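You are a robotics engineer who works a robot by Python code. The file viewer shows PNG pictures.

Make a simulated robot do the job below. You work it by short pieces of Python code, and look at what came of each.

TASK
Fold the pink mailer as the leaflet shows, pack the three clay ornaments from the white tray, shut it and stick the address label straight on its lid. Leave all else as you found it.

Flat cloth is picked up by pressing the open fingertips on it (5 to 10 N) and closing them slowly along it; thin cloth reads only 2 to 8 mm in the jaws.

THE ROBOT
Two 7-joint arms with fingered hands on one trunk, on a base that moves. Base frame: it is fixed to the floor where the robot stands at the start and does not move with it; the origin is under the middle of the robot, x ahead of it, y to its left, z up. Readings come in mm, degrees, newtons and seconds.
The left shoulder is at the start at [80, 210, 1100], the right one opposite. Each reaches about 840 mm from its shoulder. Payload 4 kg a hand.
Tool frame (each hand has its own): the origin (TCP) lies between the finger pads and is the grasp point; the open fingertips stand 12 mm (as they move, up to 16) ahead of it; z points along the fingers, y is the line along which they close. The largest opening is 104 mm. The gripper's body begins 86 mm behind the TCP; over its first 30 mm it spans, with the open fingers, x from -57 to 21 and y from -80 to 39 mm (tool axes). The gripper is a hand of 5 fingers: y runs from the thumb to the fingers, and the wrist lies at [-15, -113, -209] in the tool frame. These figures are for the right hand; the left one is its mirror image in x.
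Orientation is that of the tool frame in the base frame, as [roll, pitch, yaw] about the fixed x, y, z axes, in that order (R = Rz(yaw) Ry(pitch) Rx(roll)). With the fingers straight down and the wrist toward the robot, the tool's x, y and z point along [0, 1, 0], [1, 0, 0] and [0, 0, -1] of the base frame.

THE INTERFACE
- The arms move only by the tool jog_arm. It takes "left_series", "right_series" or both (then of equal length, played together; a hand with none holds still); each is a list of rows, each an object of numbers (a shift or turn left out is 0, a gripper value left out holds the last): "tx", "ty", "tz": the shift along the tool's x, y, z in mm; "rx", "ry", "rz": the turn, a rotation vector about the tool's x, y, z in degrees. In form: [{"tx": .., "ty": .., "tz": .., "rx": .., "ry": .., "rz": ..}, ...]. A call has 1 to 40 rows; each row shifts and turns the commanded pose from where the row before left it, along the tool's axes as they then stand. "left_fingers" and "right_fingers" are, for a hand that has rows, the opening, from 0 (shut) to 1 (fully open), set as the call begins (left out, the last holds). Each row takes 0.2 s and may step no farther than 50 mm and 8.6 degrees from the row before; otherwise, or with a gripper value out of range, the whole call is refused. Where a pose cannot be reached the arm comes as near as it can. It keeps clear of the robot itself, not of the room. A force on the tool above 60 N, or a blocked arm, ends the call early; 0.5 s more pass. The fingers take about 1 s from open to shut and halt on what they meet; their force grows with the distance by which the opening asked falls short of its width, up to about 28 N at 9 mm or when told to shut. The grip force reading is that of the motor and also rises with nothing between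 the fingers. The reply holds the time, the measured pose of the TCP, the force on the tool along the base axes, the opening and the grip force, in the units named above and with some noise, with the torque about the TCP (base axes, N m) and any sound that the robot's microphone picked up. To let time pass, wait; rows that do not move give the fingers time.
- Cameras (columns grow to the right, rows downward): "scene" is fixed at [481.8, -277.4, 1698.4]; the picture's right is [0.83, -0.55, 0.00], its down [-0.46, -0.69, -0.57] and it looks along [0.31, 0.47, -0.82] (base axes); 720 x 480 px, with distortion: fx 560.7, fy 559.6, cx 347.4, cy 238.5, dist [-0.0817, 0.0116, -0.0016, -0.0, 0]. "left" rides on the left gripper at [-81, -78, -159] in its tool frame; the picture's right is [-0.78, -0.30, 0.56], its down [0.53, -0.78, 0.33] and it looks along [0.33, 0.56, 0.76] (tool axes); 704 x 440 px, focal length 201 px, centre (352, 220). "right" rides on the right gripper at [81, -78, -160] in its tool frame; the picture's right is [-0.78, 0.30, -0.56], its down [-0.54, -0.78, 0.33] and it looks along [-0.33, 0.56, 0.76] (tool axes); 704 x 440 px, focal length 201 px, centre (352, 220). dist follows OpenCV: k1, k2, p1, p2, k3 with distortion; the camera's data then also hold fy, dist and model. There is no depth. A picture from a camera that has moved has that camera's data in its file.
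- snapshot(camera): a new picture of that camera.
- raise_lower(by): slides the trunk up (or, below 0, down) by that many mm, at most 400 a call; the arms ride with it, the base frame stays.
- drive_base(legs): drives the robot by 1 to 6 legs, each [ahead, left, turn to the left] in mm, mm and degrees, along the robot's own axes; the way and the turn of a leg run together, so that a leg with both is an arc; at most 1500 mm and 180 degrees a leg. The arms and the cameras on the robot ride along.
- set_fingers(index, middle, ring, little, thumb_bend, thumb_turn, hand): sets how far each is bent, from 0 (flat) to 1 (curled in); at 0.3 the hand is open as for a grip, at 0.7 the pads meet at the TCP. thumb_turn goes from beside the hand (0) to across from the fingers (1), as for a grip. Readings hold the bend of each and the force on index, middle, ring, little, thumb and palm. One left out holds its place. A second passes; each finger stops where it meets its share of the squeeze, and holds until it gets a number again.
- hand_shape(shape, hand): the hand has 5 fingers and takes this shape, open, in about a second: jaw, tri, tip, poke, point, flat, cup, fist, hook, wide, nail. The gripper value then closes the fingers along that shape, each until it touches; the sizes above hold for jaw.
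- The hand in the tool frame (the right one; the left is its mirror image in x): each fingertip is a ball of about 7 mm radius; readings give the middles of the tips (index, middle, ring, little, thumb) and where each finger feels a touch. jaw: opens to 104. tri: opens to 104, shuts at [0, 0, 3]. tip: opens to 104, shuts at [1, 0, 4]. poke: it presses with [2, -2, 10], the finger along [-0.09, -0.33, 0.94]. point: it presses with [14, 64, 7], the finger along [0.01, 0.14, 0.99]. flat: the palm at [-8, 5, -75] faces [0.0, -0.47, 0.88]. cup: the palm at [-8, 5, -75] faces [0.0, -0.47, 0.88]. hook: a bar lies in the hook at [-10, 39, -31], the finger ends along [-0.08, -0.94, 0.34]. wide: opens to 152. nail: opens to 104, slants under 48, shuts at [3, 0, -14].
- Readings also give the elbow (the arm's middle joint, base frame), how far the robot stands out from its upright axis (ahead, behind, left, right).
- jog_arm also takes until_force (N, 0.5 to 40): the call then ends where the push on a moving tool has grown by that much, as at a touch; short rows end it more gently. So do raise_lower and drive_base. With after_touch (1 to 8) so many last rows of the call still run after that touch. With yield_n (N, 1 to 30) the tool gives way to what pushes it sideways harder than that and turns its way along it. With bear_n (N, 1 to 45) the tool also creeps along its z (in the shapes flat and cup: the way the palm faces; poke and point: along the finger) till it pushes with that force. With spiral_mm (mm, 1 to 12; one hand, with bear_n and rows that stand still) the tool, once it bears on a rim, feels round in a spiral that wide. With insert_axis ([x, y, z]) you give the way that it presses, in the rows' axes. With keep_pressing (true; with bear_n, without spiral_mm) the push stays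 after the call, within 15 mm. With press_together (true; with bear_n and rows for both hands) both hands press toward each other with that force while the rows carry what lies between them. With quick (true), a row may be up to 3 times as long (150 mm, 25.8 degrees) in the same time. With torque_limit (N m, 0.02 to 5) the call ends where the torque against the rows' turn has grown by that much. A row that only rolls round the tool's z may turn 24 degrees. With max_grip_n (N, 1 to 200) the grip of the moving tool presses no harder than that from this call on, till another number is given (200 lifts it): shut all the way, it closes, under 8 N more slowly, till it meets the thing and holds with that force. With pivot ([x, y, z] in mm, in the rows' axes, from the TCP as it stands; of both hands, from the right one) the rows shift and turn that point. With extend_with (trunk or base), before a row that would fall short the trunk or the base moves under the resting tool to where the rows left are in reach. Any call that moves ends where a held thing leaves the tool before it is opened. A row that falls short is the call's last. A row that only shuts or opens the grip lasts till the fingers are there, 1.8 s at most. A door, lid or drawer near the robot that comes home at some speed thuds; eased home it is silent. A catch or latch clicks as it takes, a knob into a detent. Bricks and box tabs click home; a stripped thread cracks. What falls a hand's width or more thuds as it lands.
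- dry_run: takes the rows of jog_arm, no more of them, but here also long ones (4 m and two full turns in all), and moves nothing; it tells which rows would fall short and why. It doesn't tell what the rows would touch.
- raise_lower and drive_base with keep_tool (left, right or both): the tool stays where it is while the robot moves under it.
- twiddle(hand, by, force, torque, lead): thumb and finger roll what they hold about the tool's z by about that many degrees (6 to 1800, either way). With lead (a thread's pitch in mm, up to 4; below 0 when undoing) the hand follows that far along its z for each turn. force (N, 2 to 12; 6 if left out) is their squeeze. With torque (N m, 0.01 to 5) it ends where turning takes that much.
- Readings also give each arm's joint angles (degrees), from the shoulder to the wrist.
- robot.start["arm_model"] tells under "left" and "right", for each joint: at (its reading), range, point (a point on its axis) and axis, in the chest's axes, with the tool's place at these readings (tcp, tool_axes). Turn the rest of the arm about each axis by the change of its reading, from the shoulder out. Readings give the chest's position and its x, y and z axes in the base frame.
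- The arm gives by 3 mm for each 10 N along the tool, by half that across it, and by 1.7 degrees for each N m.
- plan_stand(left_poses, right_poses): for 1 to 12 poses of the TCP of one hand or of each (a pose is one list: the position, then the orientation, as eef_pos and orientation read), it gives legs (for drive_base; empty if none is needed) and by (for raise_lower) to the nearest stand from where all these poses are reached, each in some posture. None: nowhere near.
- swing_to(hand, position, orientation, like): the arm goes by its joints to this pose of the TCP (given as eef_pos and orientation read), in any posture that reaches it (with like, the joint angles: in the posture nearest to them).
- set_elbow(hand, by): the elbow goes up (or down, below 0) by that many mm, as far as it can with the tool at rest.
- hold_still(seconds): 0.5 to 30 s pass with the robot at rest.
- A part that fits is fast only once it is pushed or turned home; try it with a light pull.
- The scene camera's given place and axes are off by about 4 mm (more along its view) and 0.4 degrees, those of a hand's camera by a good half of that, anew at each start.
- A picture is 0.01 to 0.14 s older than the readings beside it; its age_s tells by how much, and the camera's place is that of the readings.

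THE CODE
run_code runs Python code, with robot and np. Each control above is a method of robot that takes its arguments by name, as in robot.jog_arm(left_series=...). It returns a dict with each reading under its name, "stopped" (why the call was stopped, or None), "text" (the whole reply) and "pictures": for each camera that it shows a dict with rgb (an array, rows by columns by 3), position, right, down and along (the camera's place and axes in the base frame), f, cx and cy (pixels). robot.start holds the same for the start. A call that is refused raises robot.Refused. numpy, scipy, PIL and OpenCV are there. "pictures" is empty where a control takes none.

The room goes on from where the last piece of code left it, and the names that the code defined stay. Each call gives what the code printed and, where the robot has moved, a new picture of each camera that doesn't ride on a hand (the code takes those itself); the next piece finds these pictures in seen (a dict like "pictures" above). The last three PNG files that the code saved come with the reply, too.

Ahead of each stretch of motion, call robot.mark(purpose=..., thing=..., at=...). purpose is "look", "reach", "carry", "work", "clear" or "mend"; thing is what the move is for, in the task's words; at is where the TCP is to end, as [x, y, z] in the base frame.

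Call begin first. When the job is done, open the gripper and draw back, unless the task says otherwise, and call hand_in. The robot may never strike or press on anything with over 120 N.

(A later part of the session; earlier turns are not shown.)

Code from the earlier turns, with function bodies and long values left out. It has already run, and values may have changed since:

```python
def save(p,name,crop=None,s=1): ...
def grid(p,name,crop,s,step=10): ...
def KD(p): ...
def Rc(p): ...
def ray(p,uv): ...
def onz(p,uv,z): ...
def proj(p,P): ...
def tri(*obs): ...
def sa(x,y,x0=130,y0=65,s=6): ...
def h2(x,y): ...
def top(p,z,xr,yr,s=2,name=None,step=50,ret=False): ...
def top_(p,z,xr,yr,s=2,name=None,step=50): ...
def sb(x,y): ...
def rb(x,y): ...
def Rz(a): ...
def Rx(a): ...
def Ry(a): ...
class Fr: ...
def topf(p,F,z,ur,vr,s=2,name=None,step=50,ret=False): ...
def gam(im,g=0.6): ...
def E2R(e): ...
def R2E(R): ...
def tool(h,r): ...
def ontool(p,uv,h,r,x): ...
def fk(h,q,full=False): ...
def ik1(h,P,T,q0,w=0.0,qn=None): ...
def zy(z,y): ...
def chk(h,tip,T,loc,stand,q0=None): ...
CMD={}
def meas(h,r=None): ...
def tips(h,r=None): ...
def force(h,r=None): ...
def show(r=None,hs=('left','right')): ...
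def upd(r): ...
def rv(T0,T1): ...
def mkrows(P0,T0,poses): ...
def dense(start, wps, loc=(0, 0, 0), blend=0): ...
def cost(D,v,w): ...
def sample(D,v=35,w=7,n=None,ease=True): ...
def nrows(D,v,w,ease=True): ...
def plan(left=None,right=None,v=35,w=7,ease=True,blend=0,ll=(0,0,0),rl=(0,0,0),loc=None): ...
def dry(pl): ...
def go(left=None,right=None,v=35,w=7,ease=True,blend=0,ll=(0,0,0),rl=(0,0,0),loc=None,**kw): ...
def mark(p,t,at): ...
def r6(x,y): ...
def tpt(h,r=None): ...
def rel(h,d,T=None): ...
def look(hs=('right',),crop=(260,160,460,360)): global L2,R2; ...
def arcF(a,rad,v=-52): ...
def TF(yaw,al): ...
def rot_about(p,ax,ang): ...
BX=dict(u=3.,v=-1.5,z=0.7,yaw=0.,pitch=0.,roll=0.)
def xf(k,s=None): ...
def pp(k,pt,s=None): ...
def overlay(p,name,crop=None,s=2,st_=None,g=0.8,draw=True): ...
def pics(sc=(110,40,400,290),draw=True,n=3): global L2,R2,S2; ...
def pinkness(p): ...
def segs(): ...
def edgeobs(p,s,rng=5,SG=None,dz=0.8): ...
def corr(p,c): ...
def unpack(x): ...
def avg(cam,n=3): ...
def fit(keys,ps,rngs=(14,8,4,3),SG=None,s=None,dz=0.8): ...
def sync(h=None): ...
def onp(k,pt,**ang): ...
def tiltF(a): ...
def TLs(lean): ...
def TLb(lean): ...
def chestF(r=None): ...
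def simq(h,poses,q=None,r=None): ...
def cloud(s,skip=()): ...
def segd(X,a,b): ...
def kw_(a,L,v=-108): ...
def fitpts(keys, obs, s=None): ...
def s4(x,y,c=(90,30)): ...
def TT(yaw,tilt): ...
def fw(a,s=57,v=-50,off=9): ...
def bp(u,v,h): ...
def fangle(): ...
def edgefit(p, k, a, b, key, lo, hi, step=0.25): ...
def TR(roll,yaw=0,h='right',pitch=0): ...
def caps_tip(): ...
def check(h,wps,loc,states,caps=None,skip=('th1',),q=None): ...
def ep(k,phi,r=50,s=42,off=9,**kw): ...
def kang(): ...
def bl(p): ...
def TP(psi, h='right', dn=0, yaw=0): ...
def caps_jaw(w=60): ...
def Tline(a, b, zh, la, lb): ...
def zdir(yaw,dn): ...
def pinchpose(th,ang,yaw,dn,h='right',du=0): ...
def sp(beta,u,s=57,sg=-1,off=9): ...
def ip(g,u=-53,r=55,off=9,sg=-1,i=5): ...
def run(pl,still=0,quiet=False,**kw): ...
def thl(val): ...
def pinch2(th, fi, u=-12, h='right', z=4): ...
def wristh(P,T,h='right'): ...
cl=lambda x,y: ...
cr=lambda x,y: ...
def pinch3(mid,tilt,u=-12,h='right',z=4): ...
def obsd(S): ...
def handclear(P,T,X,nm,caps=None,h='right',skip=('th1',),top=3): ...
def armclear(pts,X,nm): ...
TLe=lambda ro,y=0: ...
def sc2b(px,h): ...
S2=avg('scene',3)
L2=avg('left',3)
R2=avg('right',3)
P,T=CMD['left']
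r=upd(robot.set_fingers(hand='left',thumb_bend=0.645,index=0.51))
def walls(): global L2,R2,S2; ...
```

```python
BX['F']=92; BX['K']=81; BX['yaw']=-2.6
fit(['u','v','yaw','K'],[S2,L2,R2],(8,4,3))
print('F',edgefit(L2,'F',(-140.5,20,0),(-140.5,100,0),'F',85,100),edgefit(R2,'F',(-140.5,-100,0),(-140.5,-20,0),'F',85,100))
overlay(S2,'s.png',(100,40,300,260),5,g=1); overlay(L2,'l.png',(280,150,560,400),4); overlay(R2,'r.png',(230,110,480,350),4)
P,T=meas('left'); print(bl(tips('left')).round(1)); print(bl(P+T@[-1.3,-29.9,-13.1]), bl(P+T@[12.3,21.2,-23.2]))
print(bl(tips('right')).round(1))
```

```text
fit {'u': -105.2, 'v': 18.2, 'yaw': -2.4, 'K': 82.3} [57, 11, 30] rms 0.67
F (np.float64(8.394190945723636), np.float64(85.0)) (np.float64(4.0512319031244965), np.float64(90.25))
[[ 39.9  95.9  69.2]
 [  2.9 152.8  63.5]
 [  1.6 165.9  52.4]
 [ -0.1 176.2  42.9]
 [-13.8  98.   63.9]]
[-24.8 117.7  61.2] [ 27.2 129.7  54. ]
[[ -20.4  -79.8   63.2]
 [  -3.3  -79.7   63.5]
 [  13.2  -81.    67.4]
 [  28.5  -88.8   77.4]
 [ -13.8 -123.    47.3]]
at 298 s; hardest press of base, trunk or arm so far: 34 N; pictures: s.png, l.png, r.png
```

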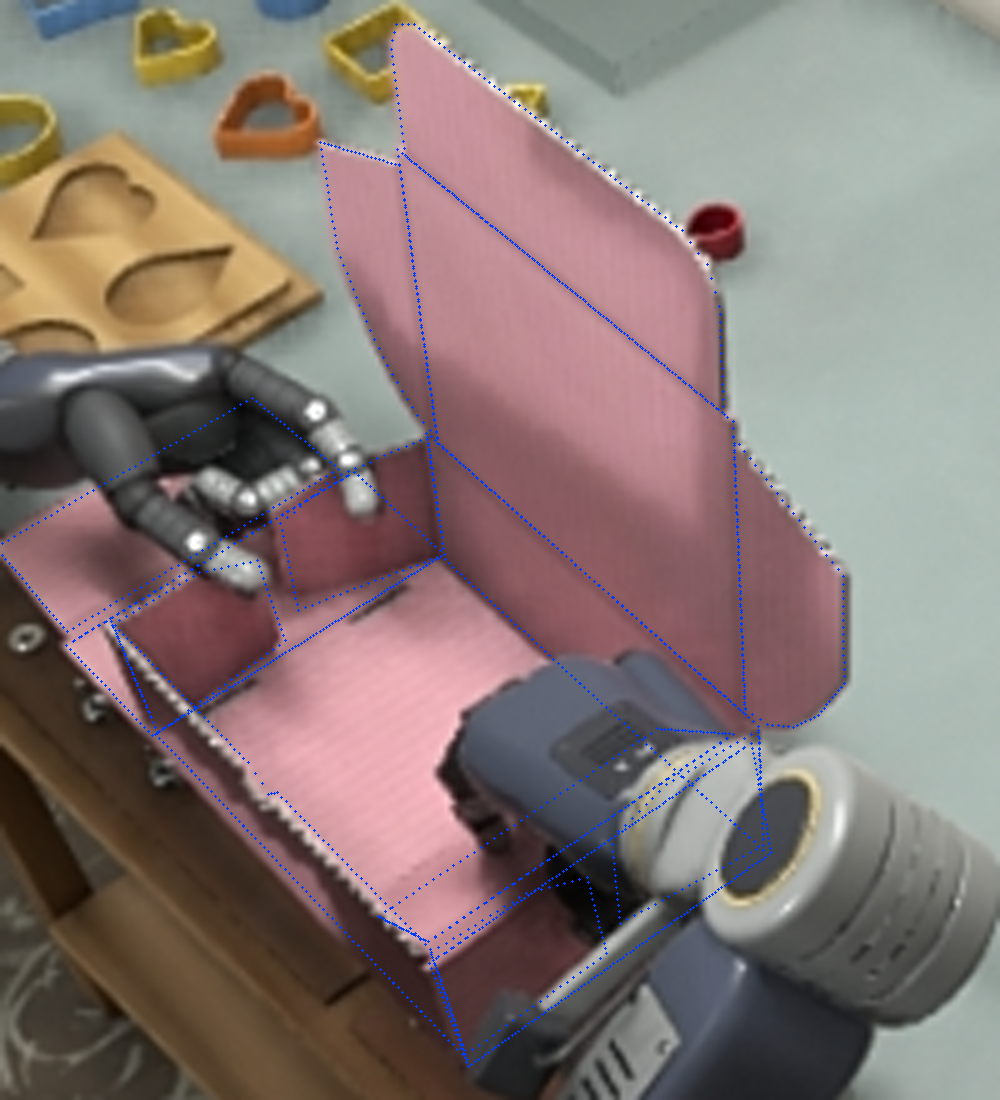

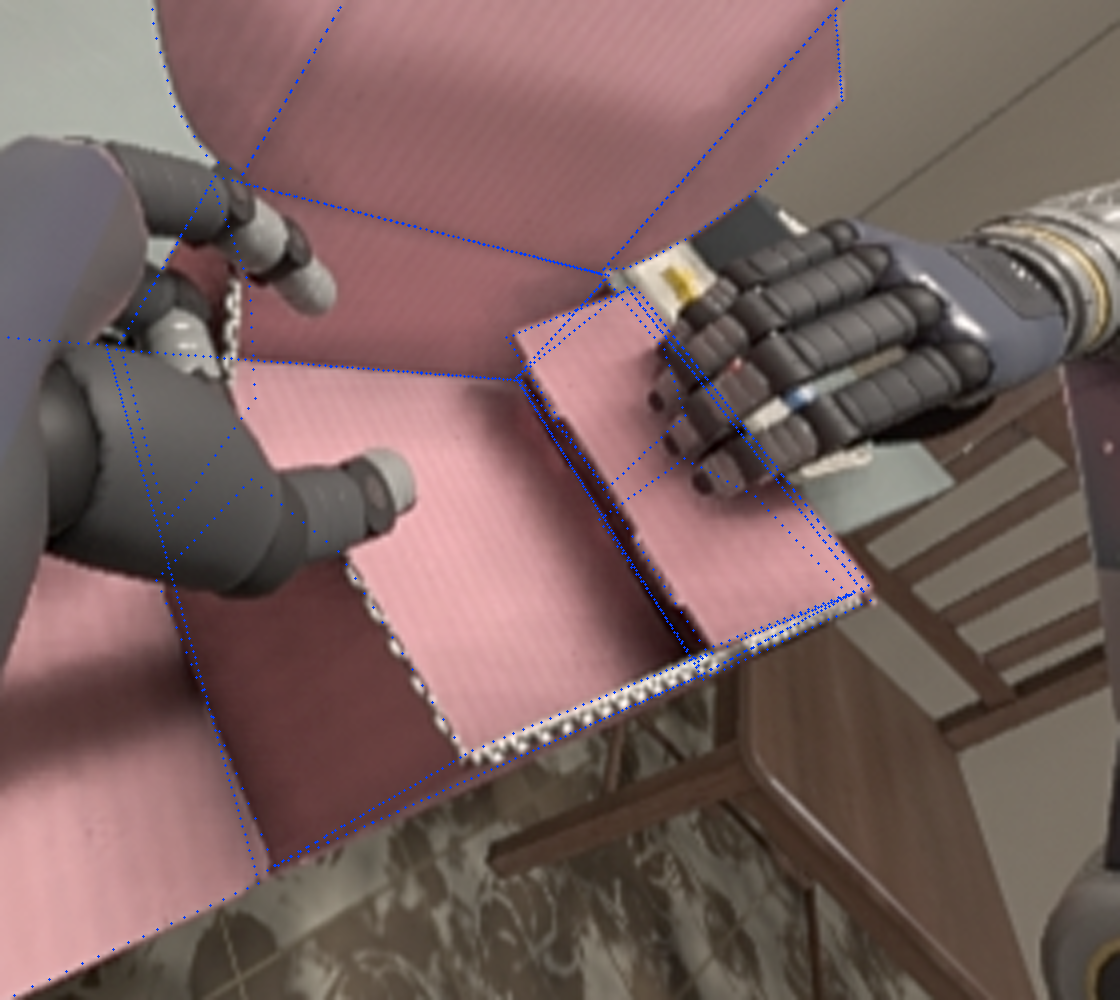

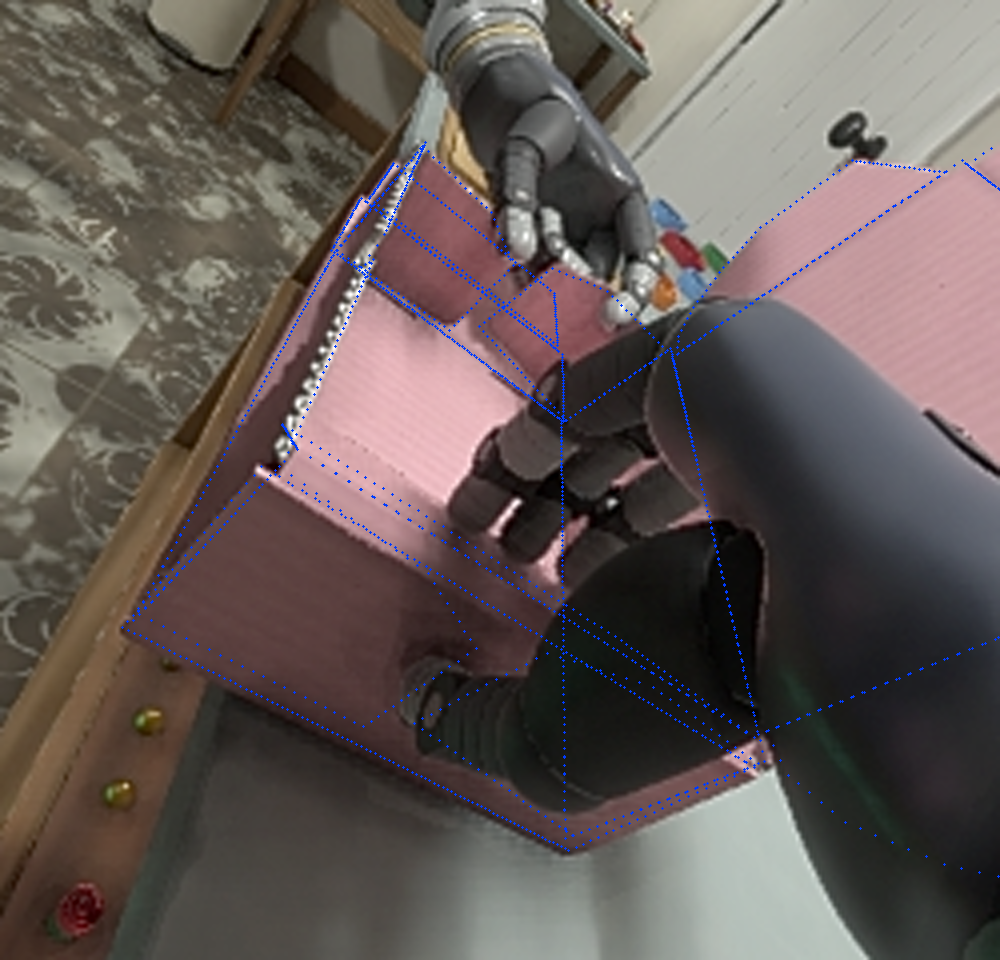

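```python
P,T=CMD['left']; loc=np.array([-1.3,-29.9,-13.1]); c=P+T@loc
r=go(left=[(c+[0,0,-1],T@Rz(-5.5))],loc=loc,v=15,w=3,quiet=True); print(r['left_finger forces'])
r=upd(robot.set_fingers(hand='left',index=0.57))
show(r,['left']); print(r['left_bend'],r['left_fingertips'])
S2=avg('scene',3); L2=avg('left',3); R2=avg('right',3)
BX['K']=86; fit(['u','v','yaw','K'],[S2,L2,R2],(14,8,4,3))
overlay(S2,'s.png',(100,40,300,260),5,g=1); overlay(L2,'l.png',(280,150,560,400),4); overlay(R2,'r.png',(230,110,480,350),4)
```

```text
[2.9, 0.4, 0.1, 0.0, 6.4, 0.0]
t 299.7 stopped: None | base [123.4, 329.2, 13.0] chest z 1096.0
  TEXT ['left_touch: [[-7.4, 37.0, -17.0], [9.9, 3.0, -24.2], -, -, [-1.1, -31.4, -12.5]]', 'right_touch: [[6.3, 16.7, 7.9], -, -, -, [0.0, -18.0, 5.8]]', 'hardest press of base, trunk or arm so far: 34 N']
  left P [-97.6 122.6  56.3] cmd-P [-0.6 -0.3 -5. ] dang 1.0 F [-0.1  0.3 10.2] w 34.6 ff [6.3, 0.9, 0.1, 0.1, 4.5, 0.0] 
     q [49.6, 23.7, -34.7, 89.8, 81.2, -75.0, 15.1] idx [-69.  112.4  63.4] thumb [-117.4  115.6   65.1]
[0.52, 0.94, 0.96, 0.97, 0.66, 0.95] [[-10.2, 28.8, 5.8], [9.1, -3.4, -47.7], [23.7, -5.7, -56.6], [35.8, -8.2, -63.3], [-10.4, -19.7, 4.9]]
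fit {'u': -109.1, 'v': 20.8, 'yaw': -2.3, 'K': 88.4} [31, 6, 39] rms 0.75
at 300 s; hardest press of base, trunk or arm so far: 34 N; pictures: scene, s.png, l.png, r.png
```

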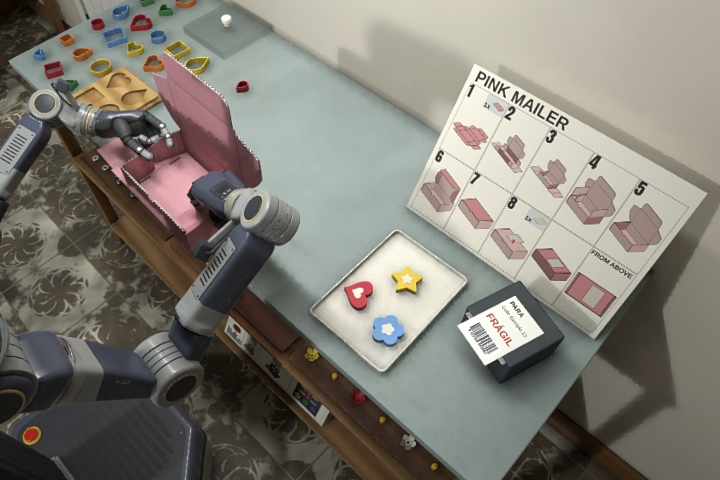

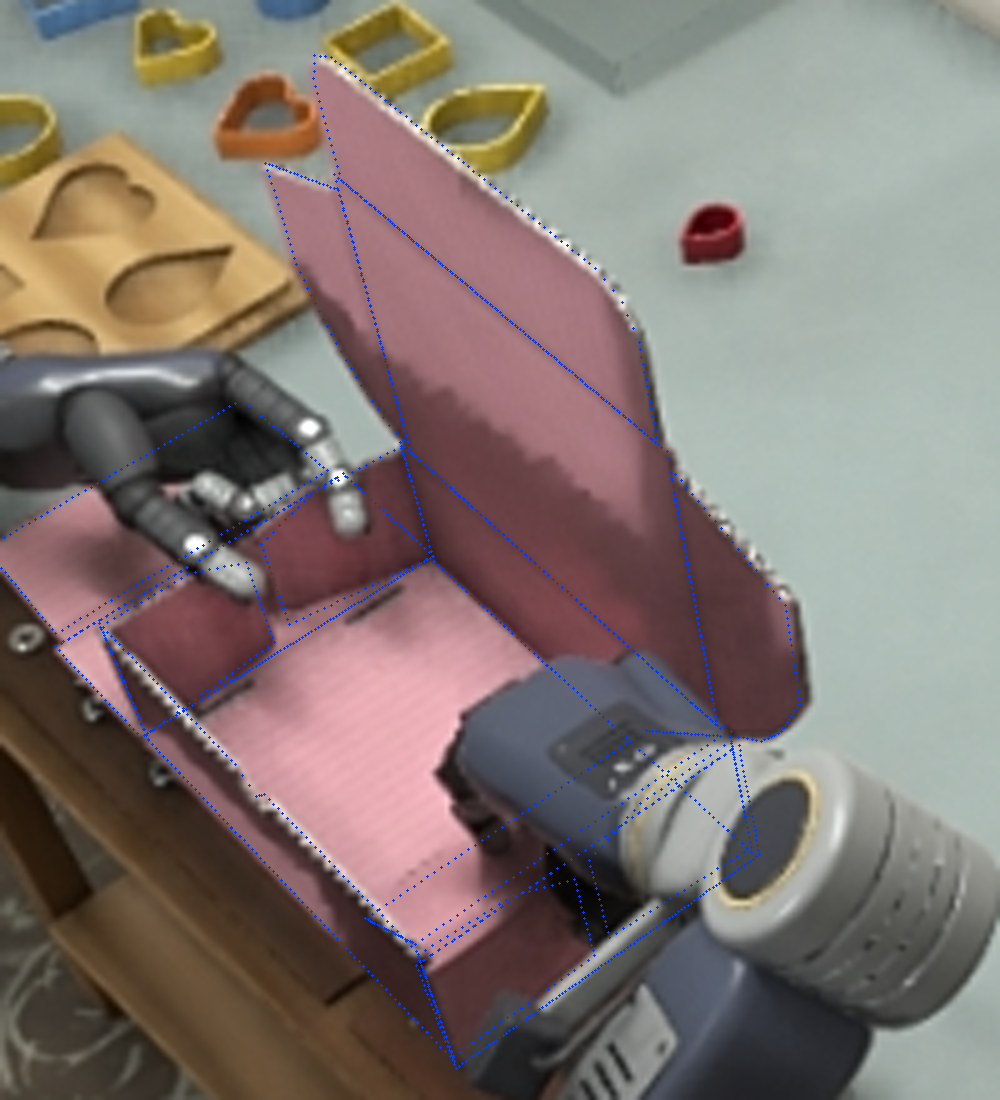

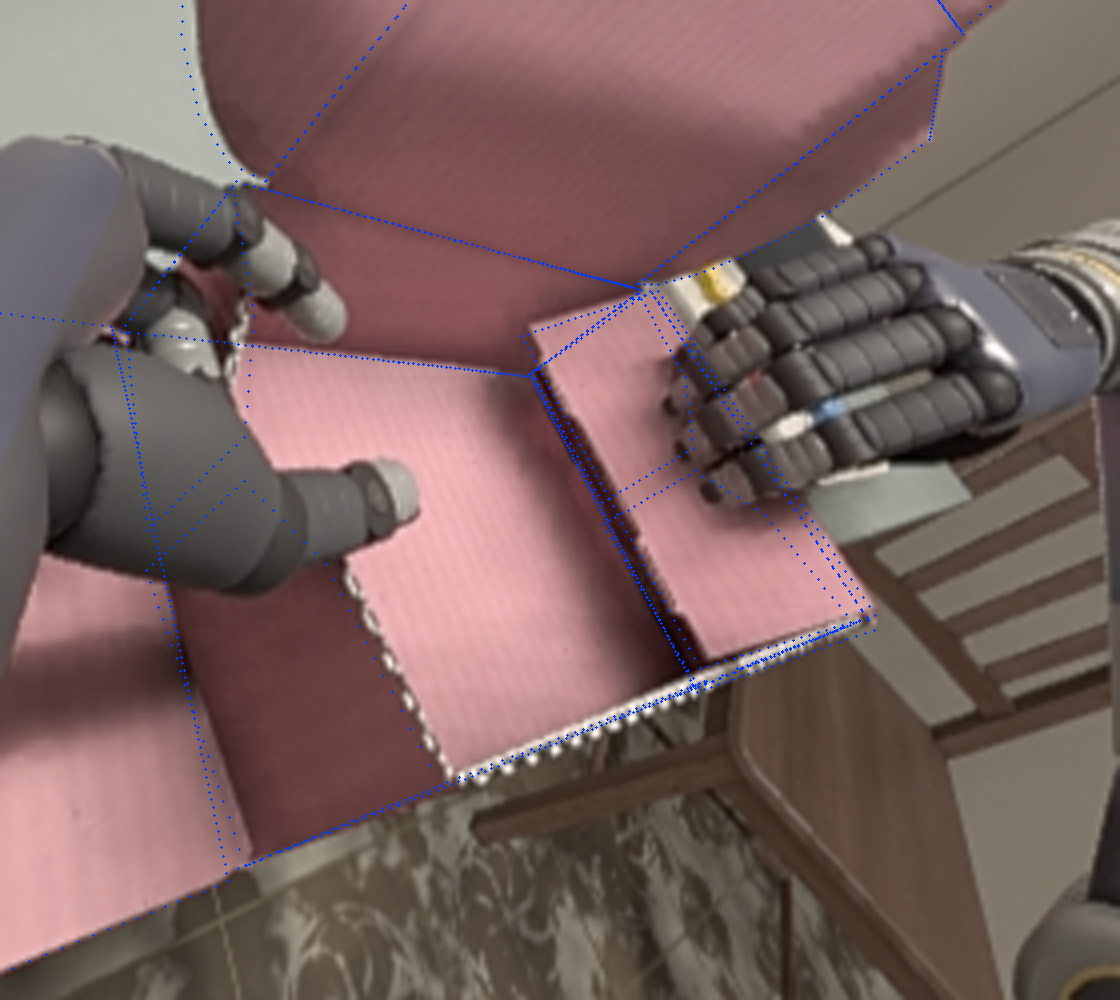

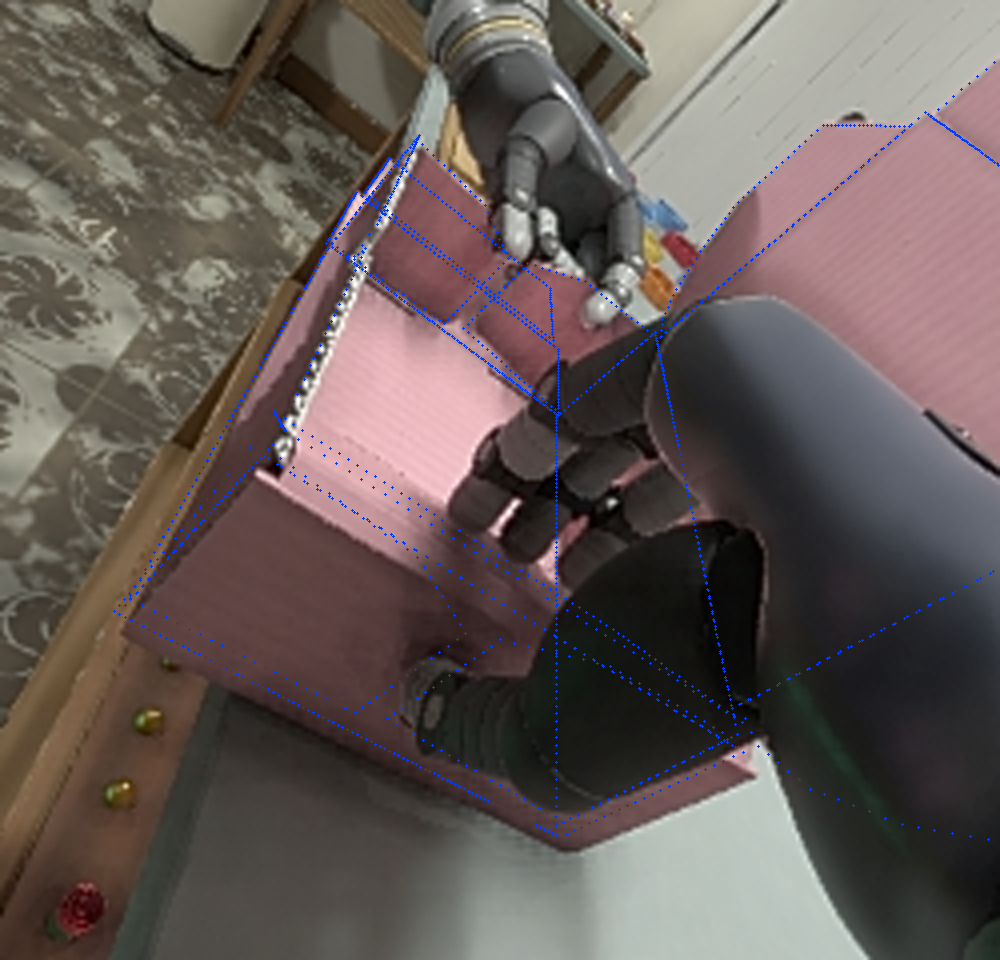

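```python
BX.update(u=-106,v=18.2,yaw=-2.1,K=89.3,F=91)
mark('work','pink mailer: roll the right inner wall down till its tabs click',pinch3((-110,38),5)[0])
r=go(right=[pinch3((-100,37),20,u=-10)],v=20,until_force=15)
print(bl(tips('right')).round(1)); print(r['left_finger forces'])
pics(sc=(100,40,300,260))
overlay(L2,'l.png',(280,150,560,400),4); overlay(R2,'r.png',(230,110,480,350),4)
```

```text
t 300.7 stopped: None | base [123.4, 329.2, 13.0] chest z 1096.0
  TEXT ['left_touch: [[-6.4, 37.0, -17.0], [10.3, 2.8, -23.7], -, -, [-1.8, -30.2, -12.7]]', 'right_touch: [[6.5, 17.1, 6.6], -, -, -, -]', "right joints allow a turn about the tool's z of: [130.0, -130.0]", 'hardest press of base, trunk or arm so far: 34 N']
  right P [-120.1  -83.8   47.4] cmd-P [ 0.4  1.  -6.6] dang 0.3 F [ 0.8 -0.4  1.7] w 29.7 ff [1.5, 0.4, 0.0, 0.1, 0.2, 0.0] 
     q [7.4, 38.8, -4.7, 82.9, 64.6, -106.0, -62.7] idx [-126.   -61.6   50.9] thumb [-120.7 -105.5   36.2]
[[ -17.   -80.5   50.9]
 [   0.1  -80.5   51.3]
 [  16.6  -81.6   55.1]
 [  31.8  -89.1   65.4]
 [ -10.1 -124.2   36.2]]
[6.3, 0.9, 0.0, 0.0, 4.7, 0.0]
at 301 s; hardest press of base, trunk or arm so far: 34 N; pictures: scene, s.png, l.png, r.png
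```

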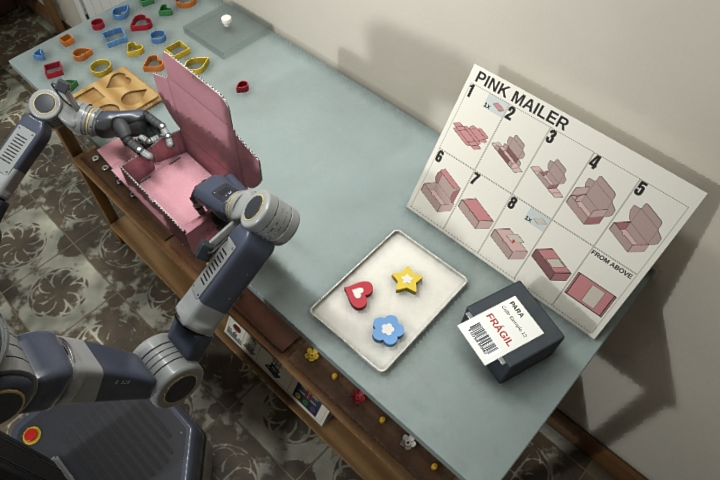

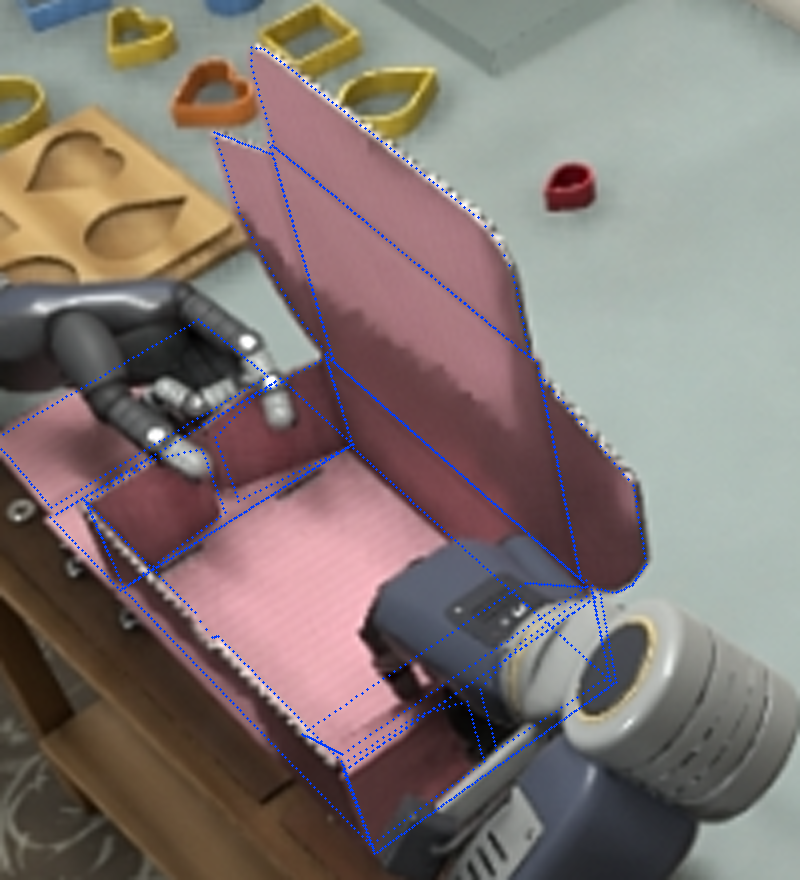

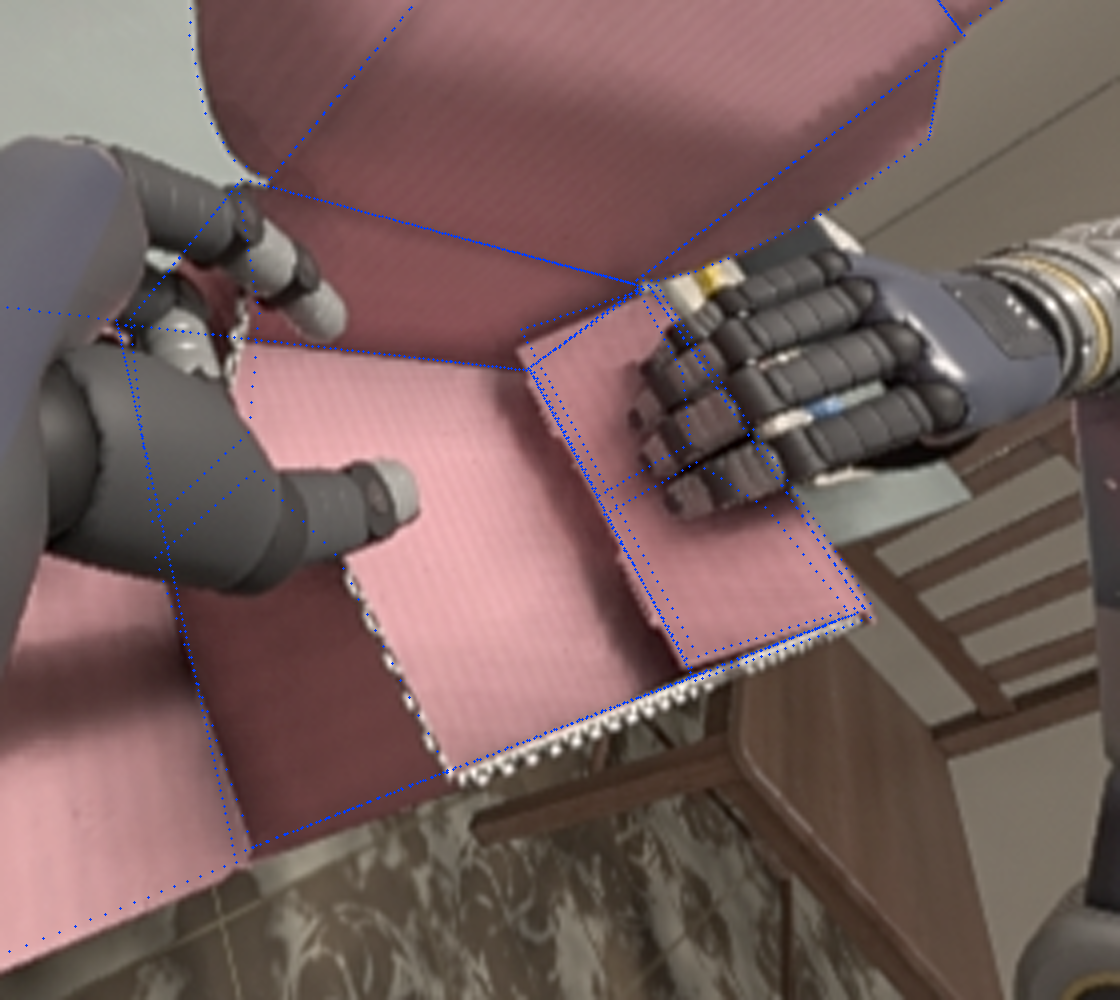

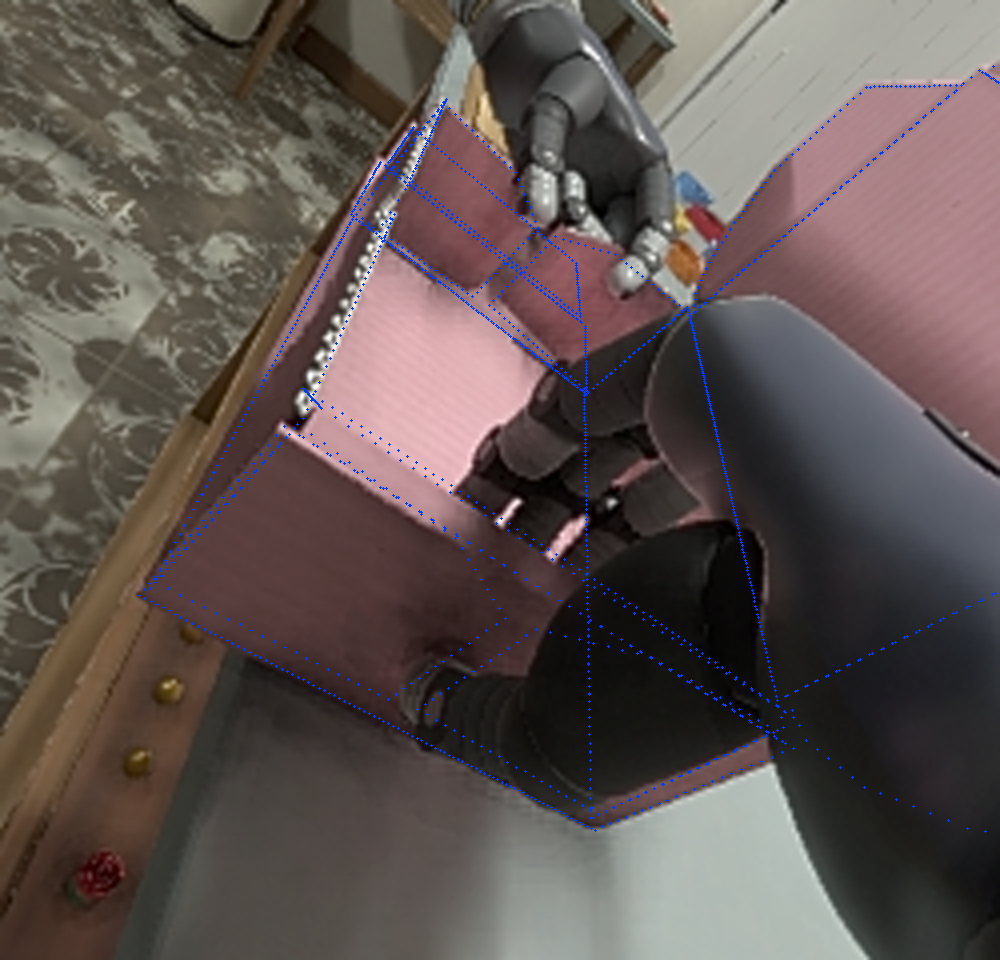

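```python
sync('right')
r=go(right=[pinch3((-110.5,36),6,u=-10)],v=16,right_fingers=0,max_grip_n=7,still=3)
print(bl(tips('right')).round(1)); print(r['left_finger forces']); print([l for l in r['text'].split('\n') if 'sound' in l or 'click' in l])
pics(sc=(100,40,300,260))
overlay(L2,'l.png',(280,150,560,400),4,draw=False); overlay(R2,'r.png',(230,110,480,350),4,draw=False)
```

```text
t 301.5 stopped: stopped in row 3 (right hand): the held thing left the tool; the commanded pose is now the measured one | base [123.4, 329.1, 13.0] chest z 1096.8
  TEXT ['left_touch: [[-5.8, 37.8, -17.1], [10.9, 2.2, -24.0], -, -, [0.1, -32.2, -13.2]]', 'right_touch: [[5.5, 12.6, 5.2], [-10.9, 12.3, 4.5], -, -, [-0.7, -12.0, 4.0]]', "right joints allow a turn about the tool's z of: [280.0, -130.0]", 'hardest press of base, trunk or arm so far: 34 N', 'stopped in row 3 (right hand): the held thing left the tool; the commanded pose is now the measured one']
  right P [-119.8  -85.2   44.5] cmd-P [-0.2 -7.1 -4.5] dang 11.6 F [-0.4 -1.2  0.3] w 24.8 ff [2.1, 0.4, 0.0, 0.0, 4.1, 0.0] 
     q [7.4, 39.4, -5.8, 83.7, 62.5, -106.5, -61.9] idx [-124.9  -66.7   45.7] thumb [-120.7 -101.1   37.2]
!! stopped: stopped in row 3 (right hand): the held thing left the tool; the commanded pose is now the measured one
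[[ -15.8  -85.5   45.7]
 [   0.4  -84.7   46.4]
 [  16.6  -84.4   50.6]
 [  33.5  -91.1   60.9]
 [ -10.3 -119.8   37.2]]
[3.2, 0.7, 0.0, 0.0, 2.2, 0.0]
[]
at 302 s; hardest press of base, trunk or arm so far: 34 N; pictures: scene, s.png, l.png, r.png
```

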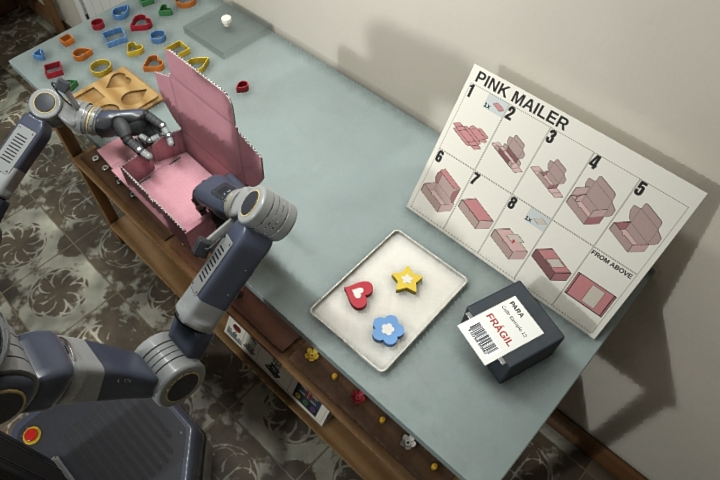

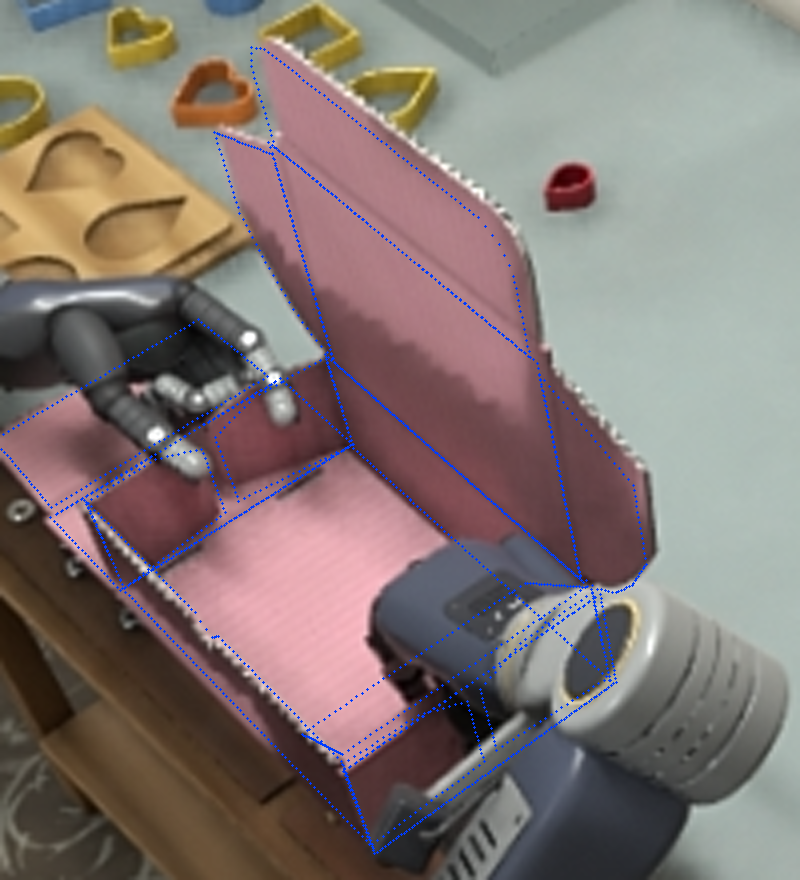

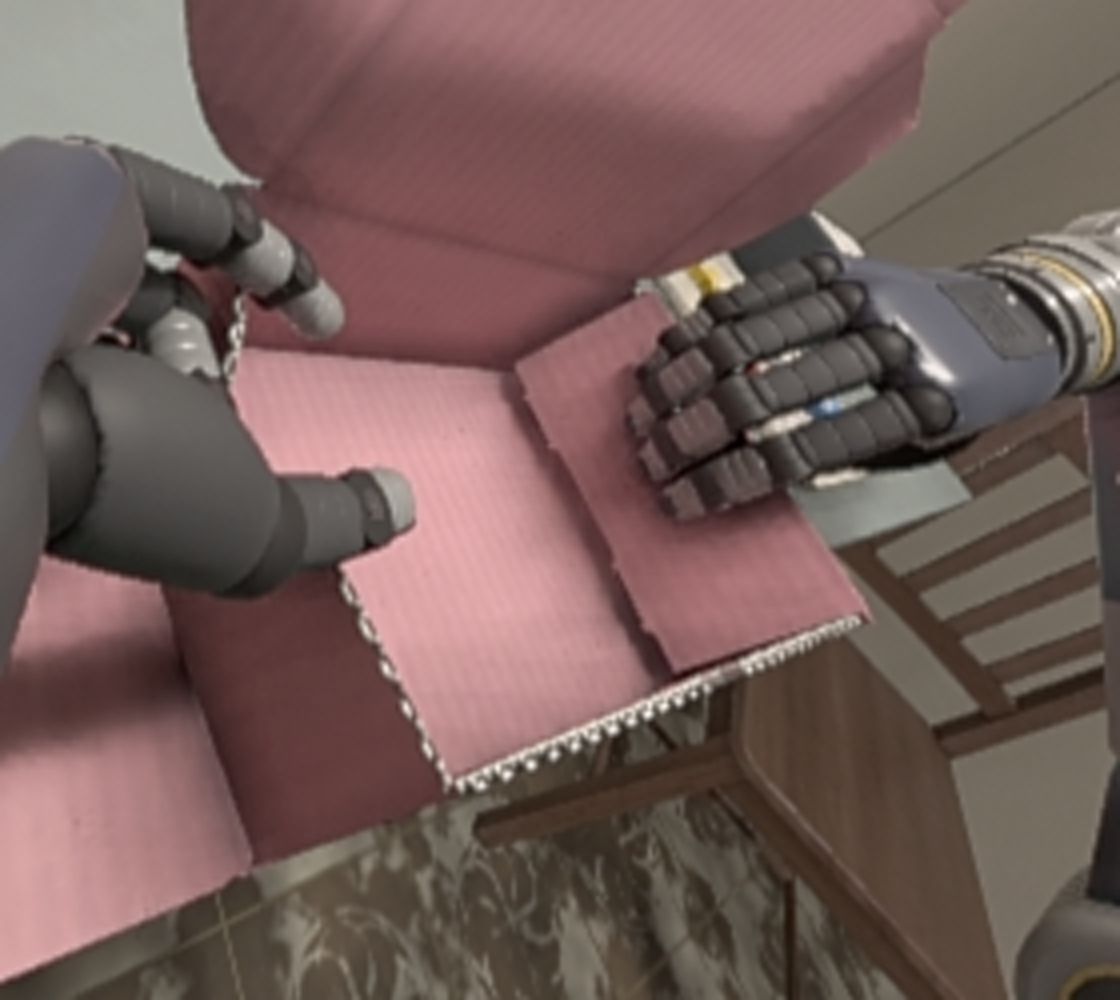

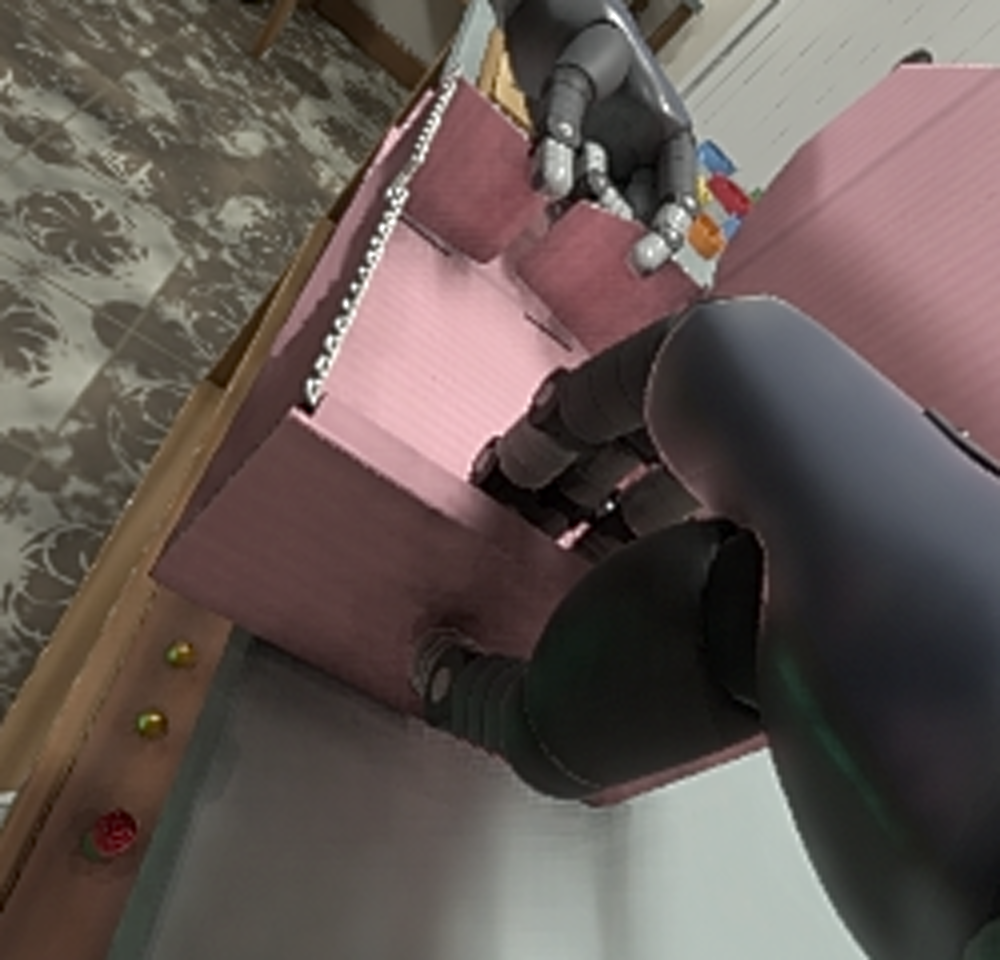

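```python
r=go(right=[pinch3((-110.5,36),6,u=-10)],v=18,right_fingers=0,max_grip_n=7,still=3)
print(bl(tips('right')).round(1)); print(r['left_finger forces'],r['right_finger_force'])
pics(sc=(100,40,300,260))
overlay(L2,'l.png',(280,150,560,400),4,draw=False); overlay(R2,'r.png',(230,110,480,350),4,draw=False)
```

```text
t 303.0 stopped: None | base [123.4, 329.2, 13.0] chest z 1097.4
  TEXT ['left_touch: [[-6.2, 38.1, -17.0], [10.1, 3.2, -23.5], -, -, [-0.3, -32.1, -12.6]]', 'right_touch: [[5.8, 9.4, 3.4], [-11.6, 9.0, 4.8], -, [-42.6, 9.3, -12.1], [1.3, -3.5, 2.0]]', "right joints allow a turn about the tool's z of: [120.0, -130.0]", 'hardest press of base, trunk or arm so far: 34 N']
  right P [-120.2  -91.8   40.1] cmd-P [ 0.2 -0.4 -0.1] dang 0.3 F [1.6 2.8 2.3] w 16.1 ff [3.3, 1.5, 0.0, 1.4, 2.7, 0.1] 
     q [9.3, 43.7, -15.0, 83.8, 57.6, -108.6, -57.2] idx [-125.6  -77.3   37.4] thumb [-121.4 -101.7   37.4]
[[ -16.1  -96.2   37.4]
 [   0.6  -95.4   37.8]
 [  16.   -90.8   42.6]
 [  32.2  -97.6   53.7]
 [ -11.  -120.4   37.4]]
[4.0, 0.9, 0.0, 0.1, 2.4, 0.0] 6.7
at 303 s; hardest press of base, trunk or arm so far: 34 N; pictures: scene, s.png, l.png, r.png
```

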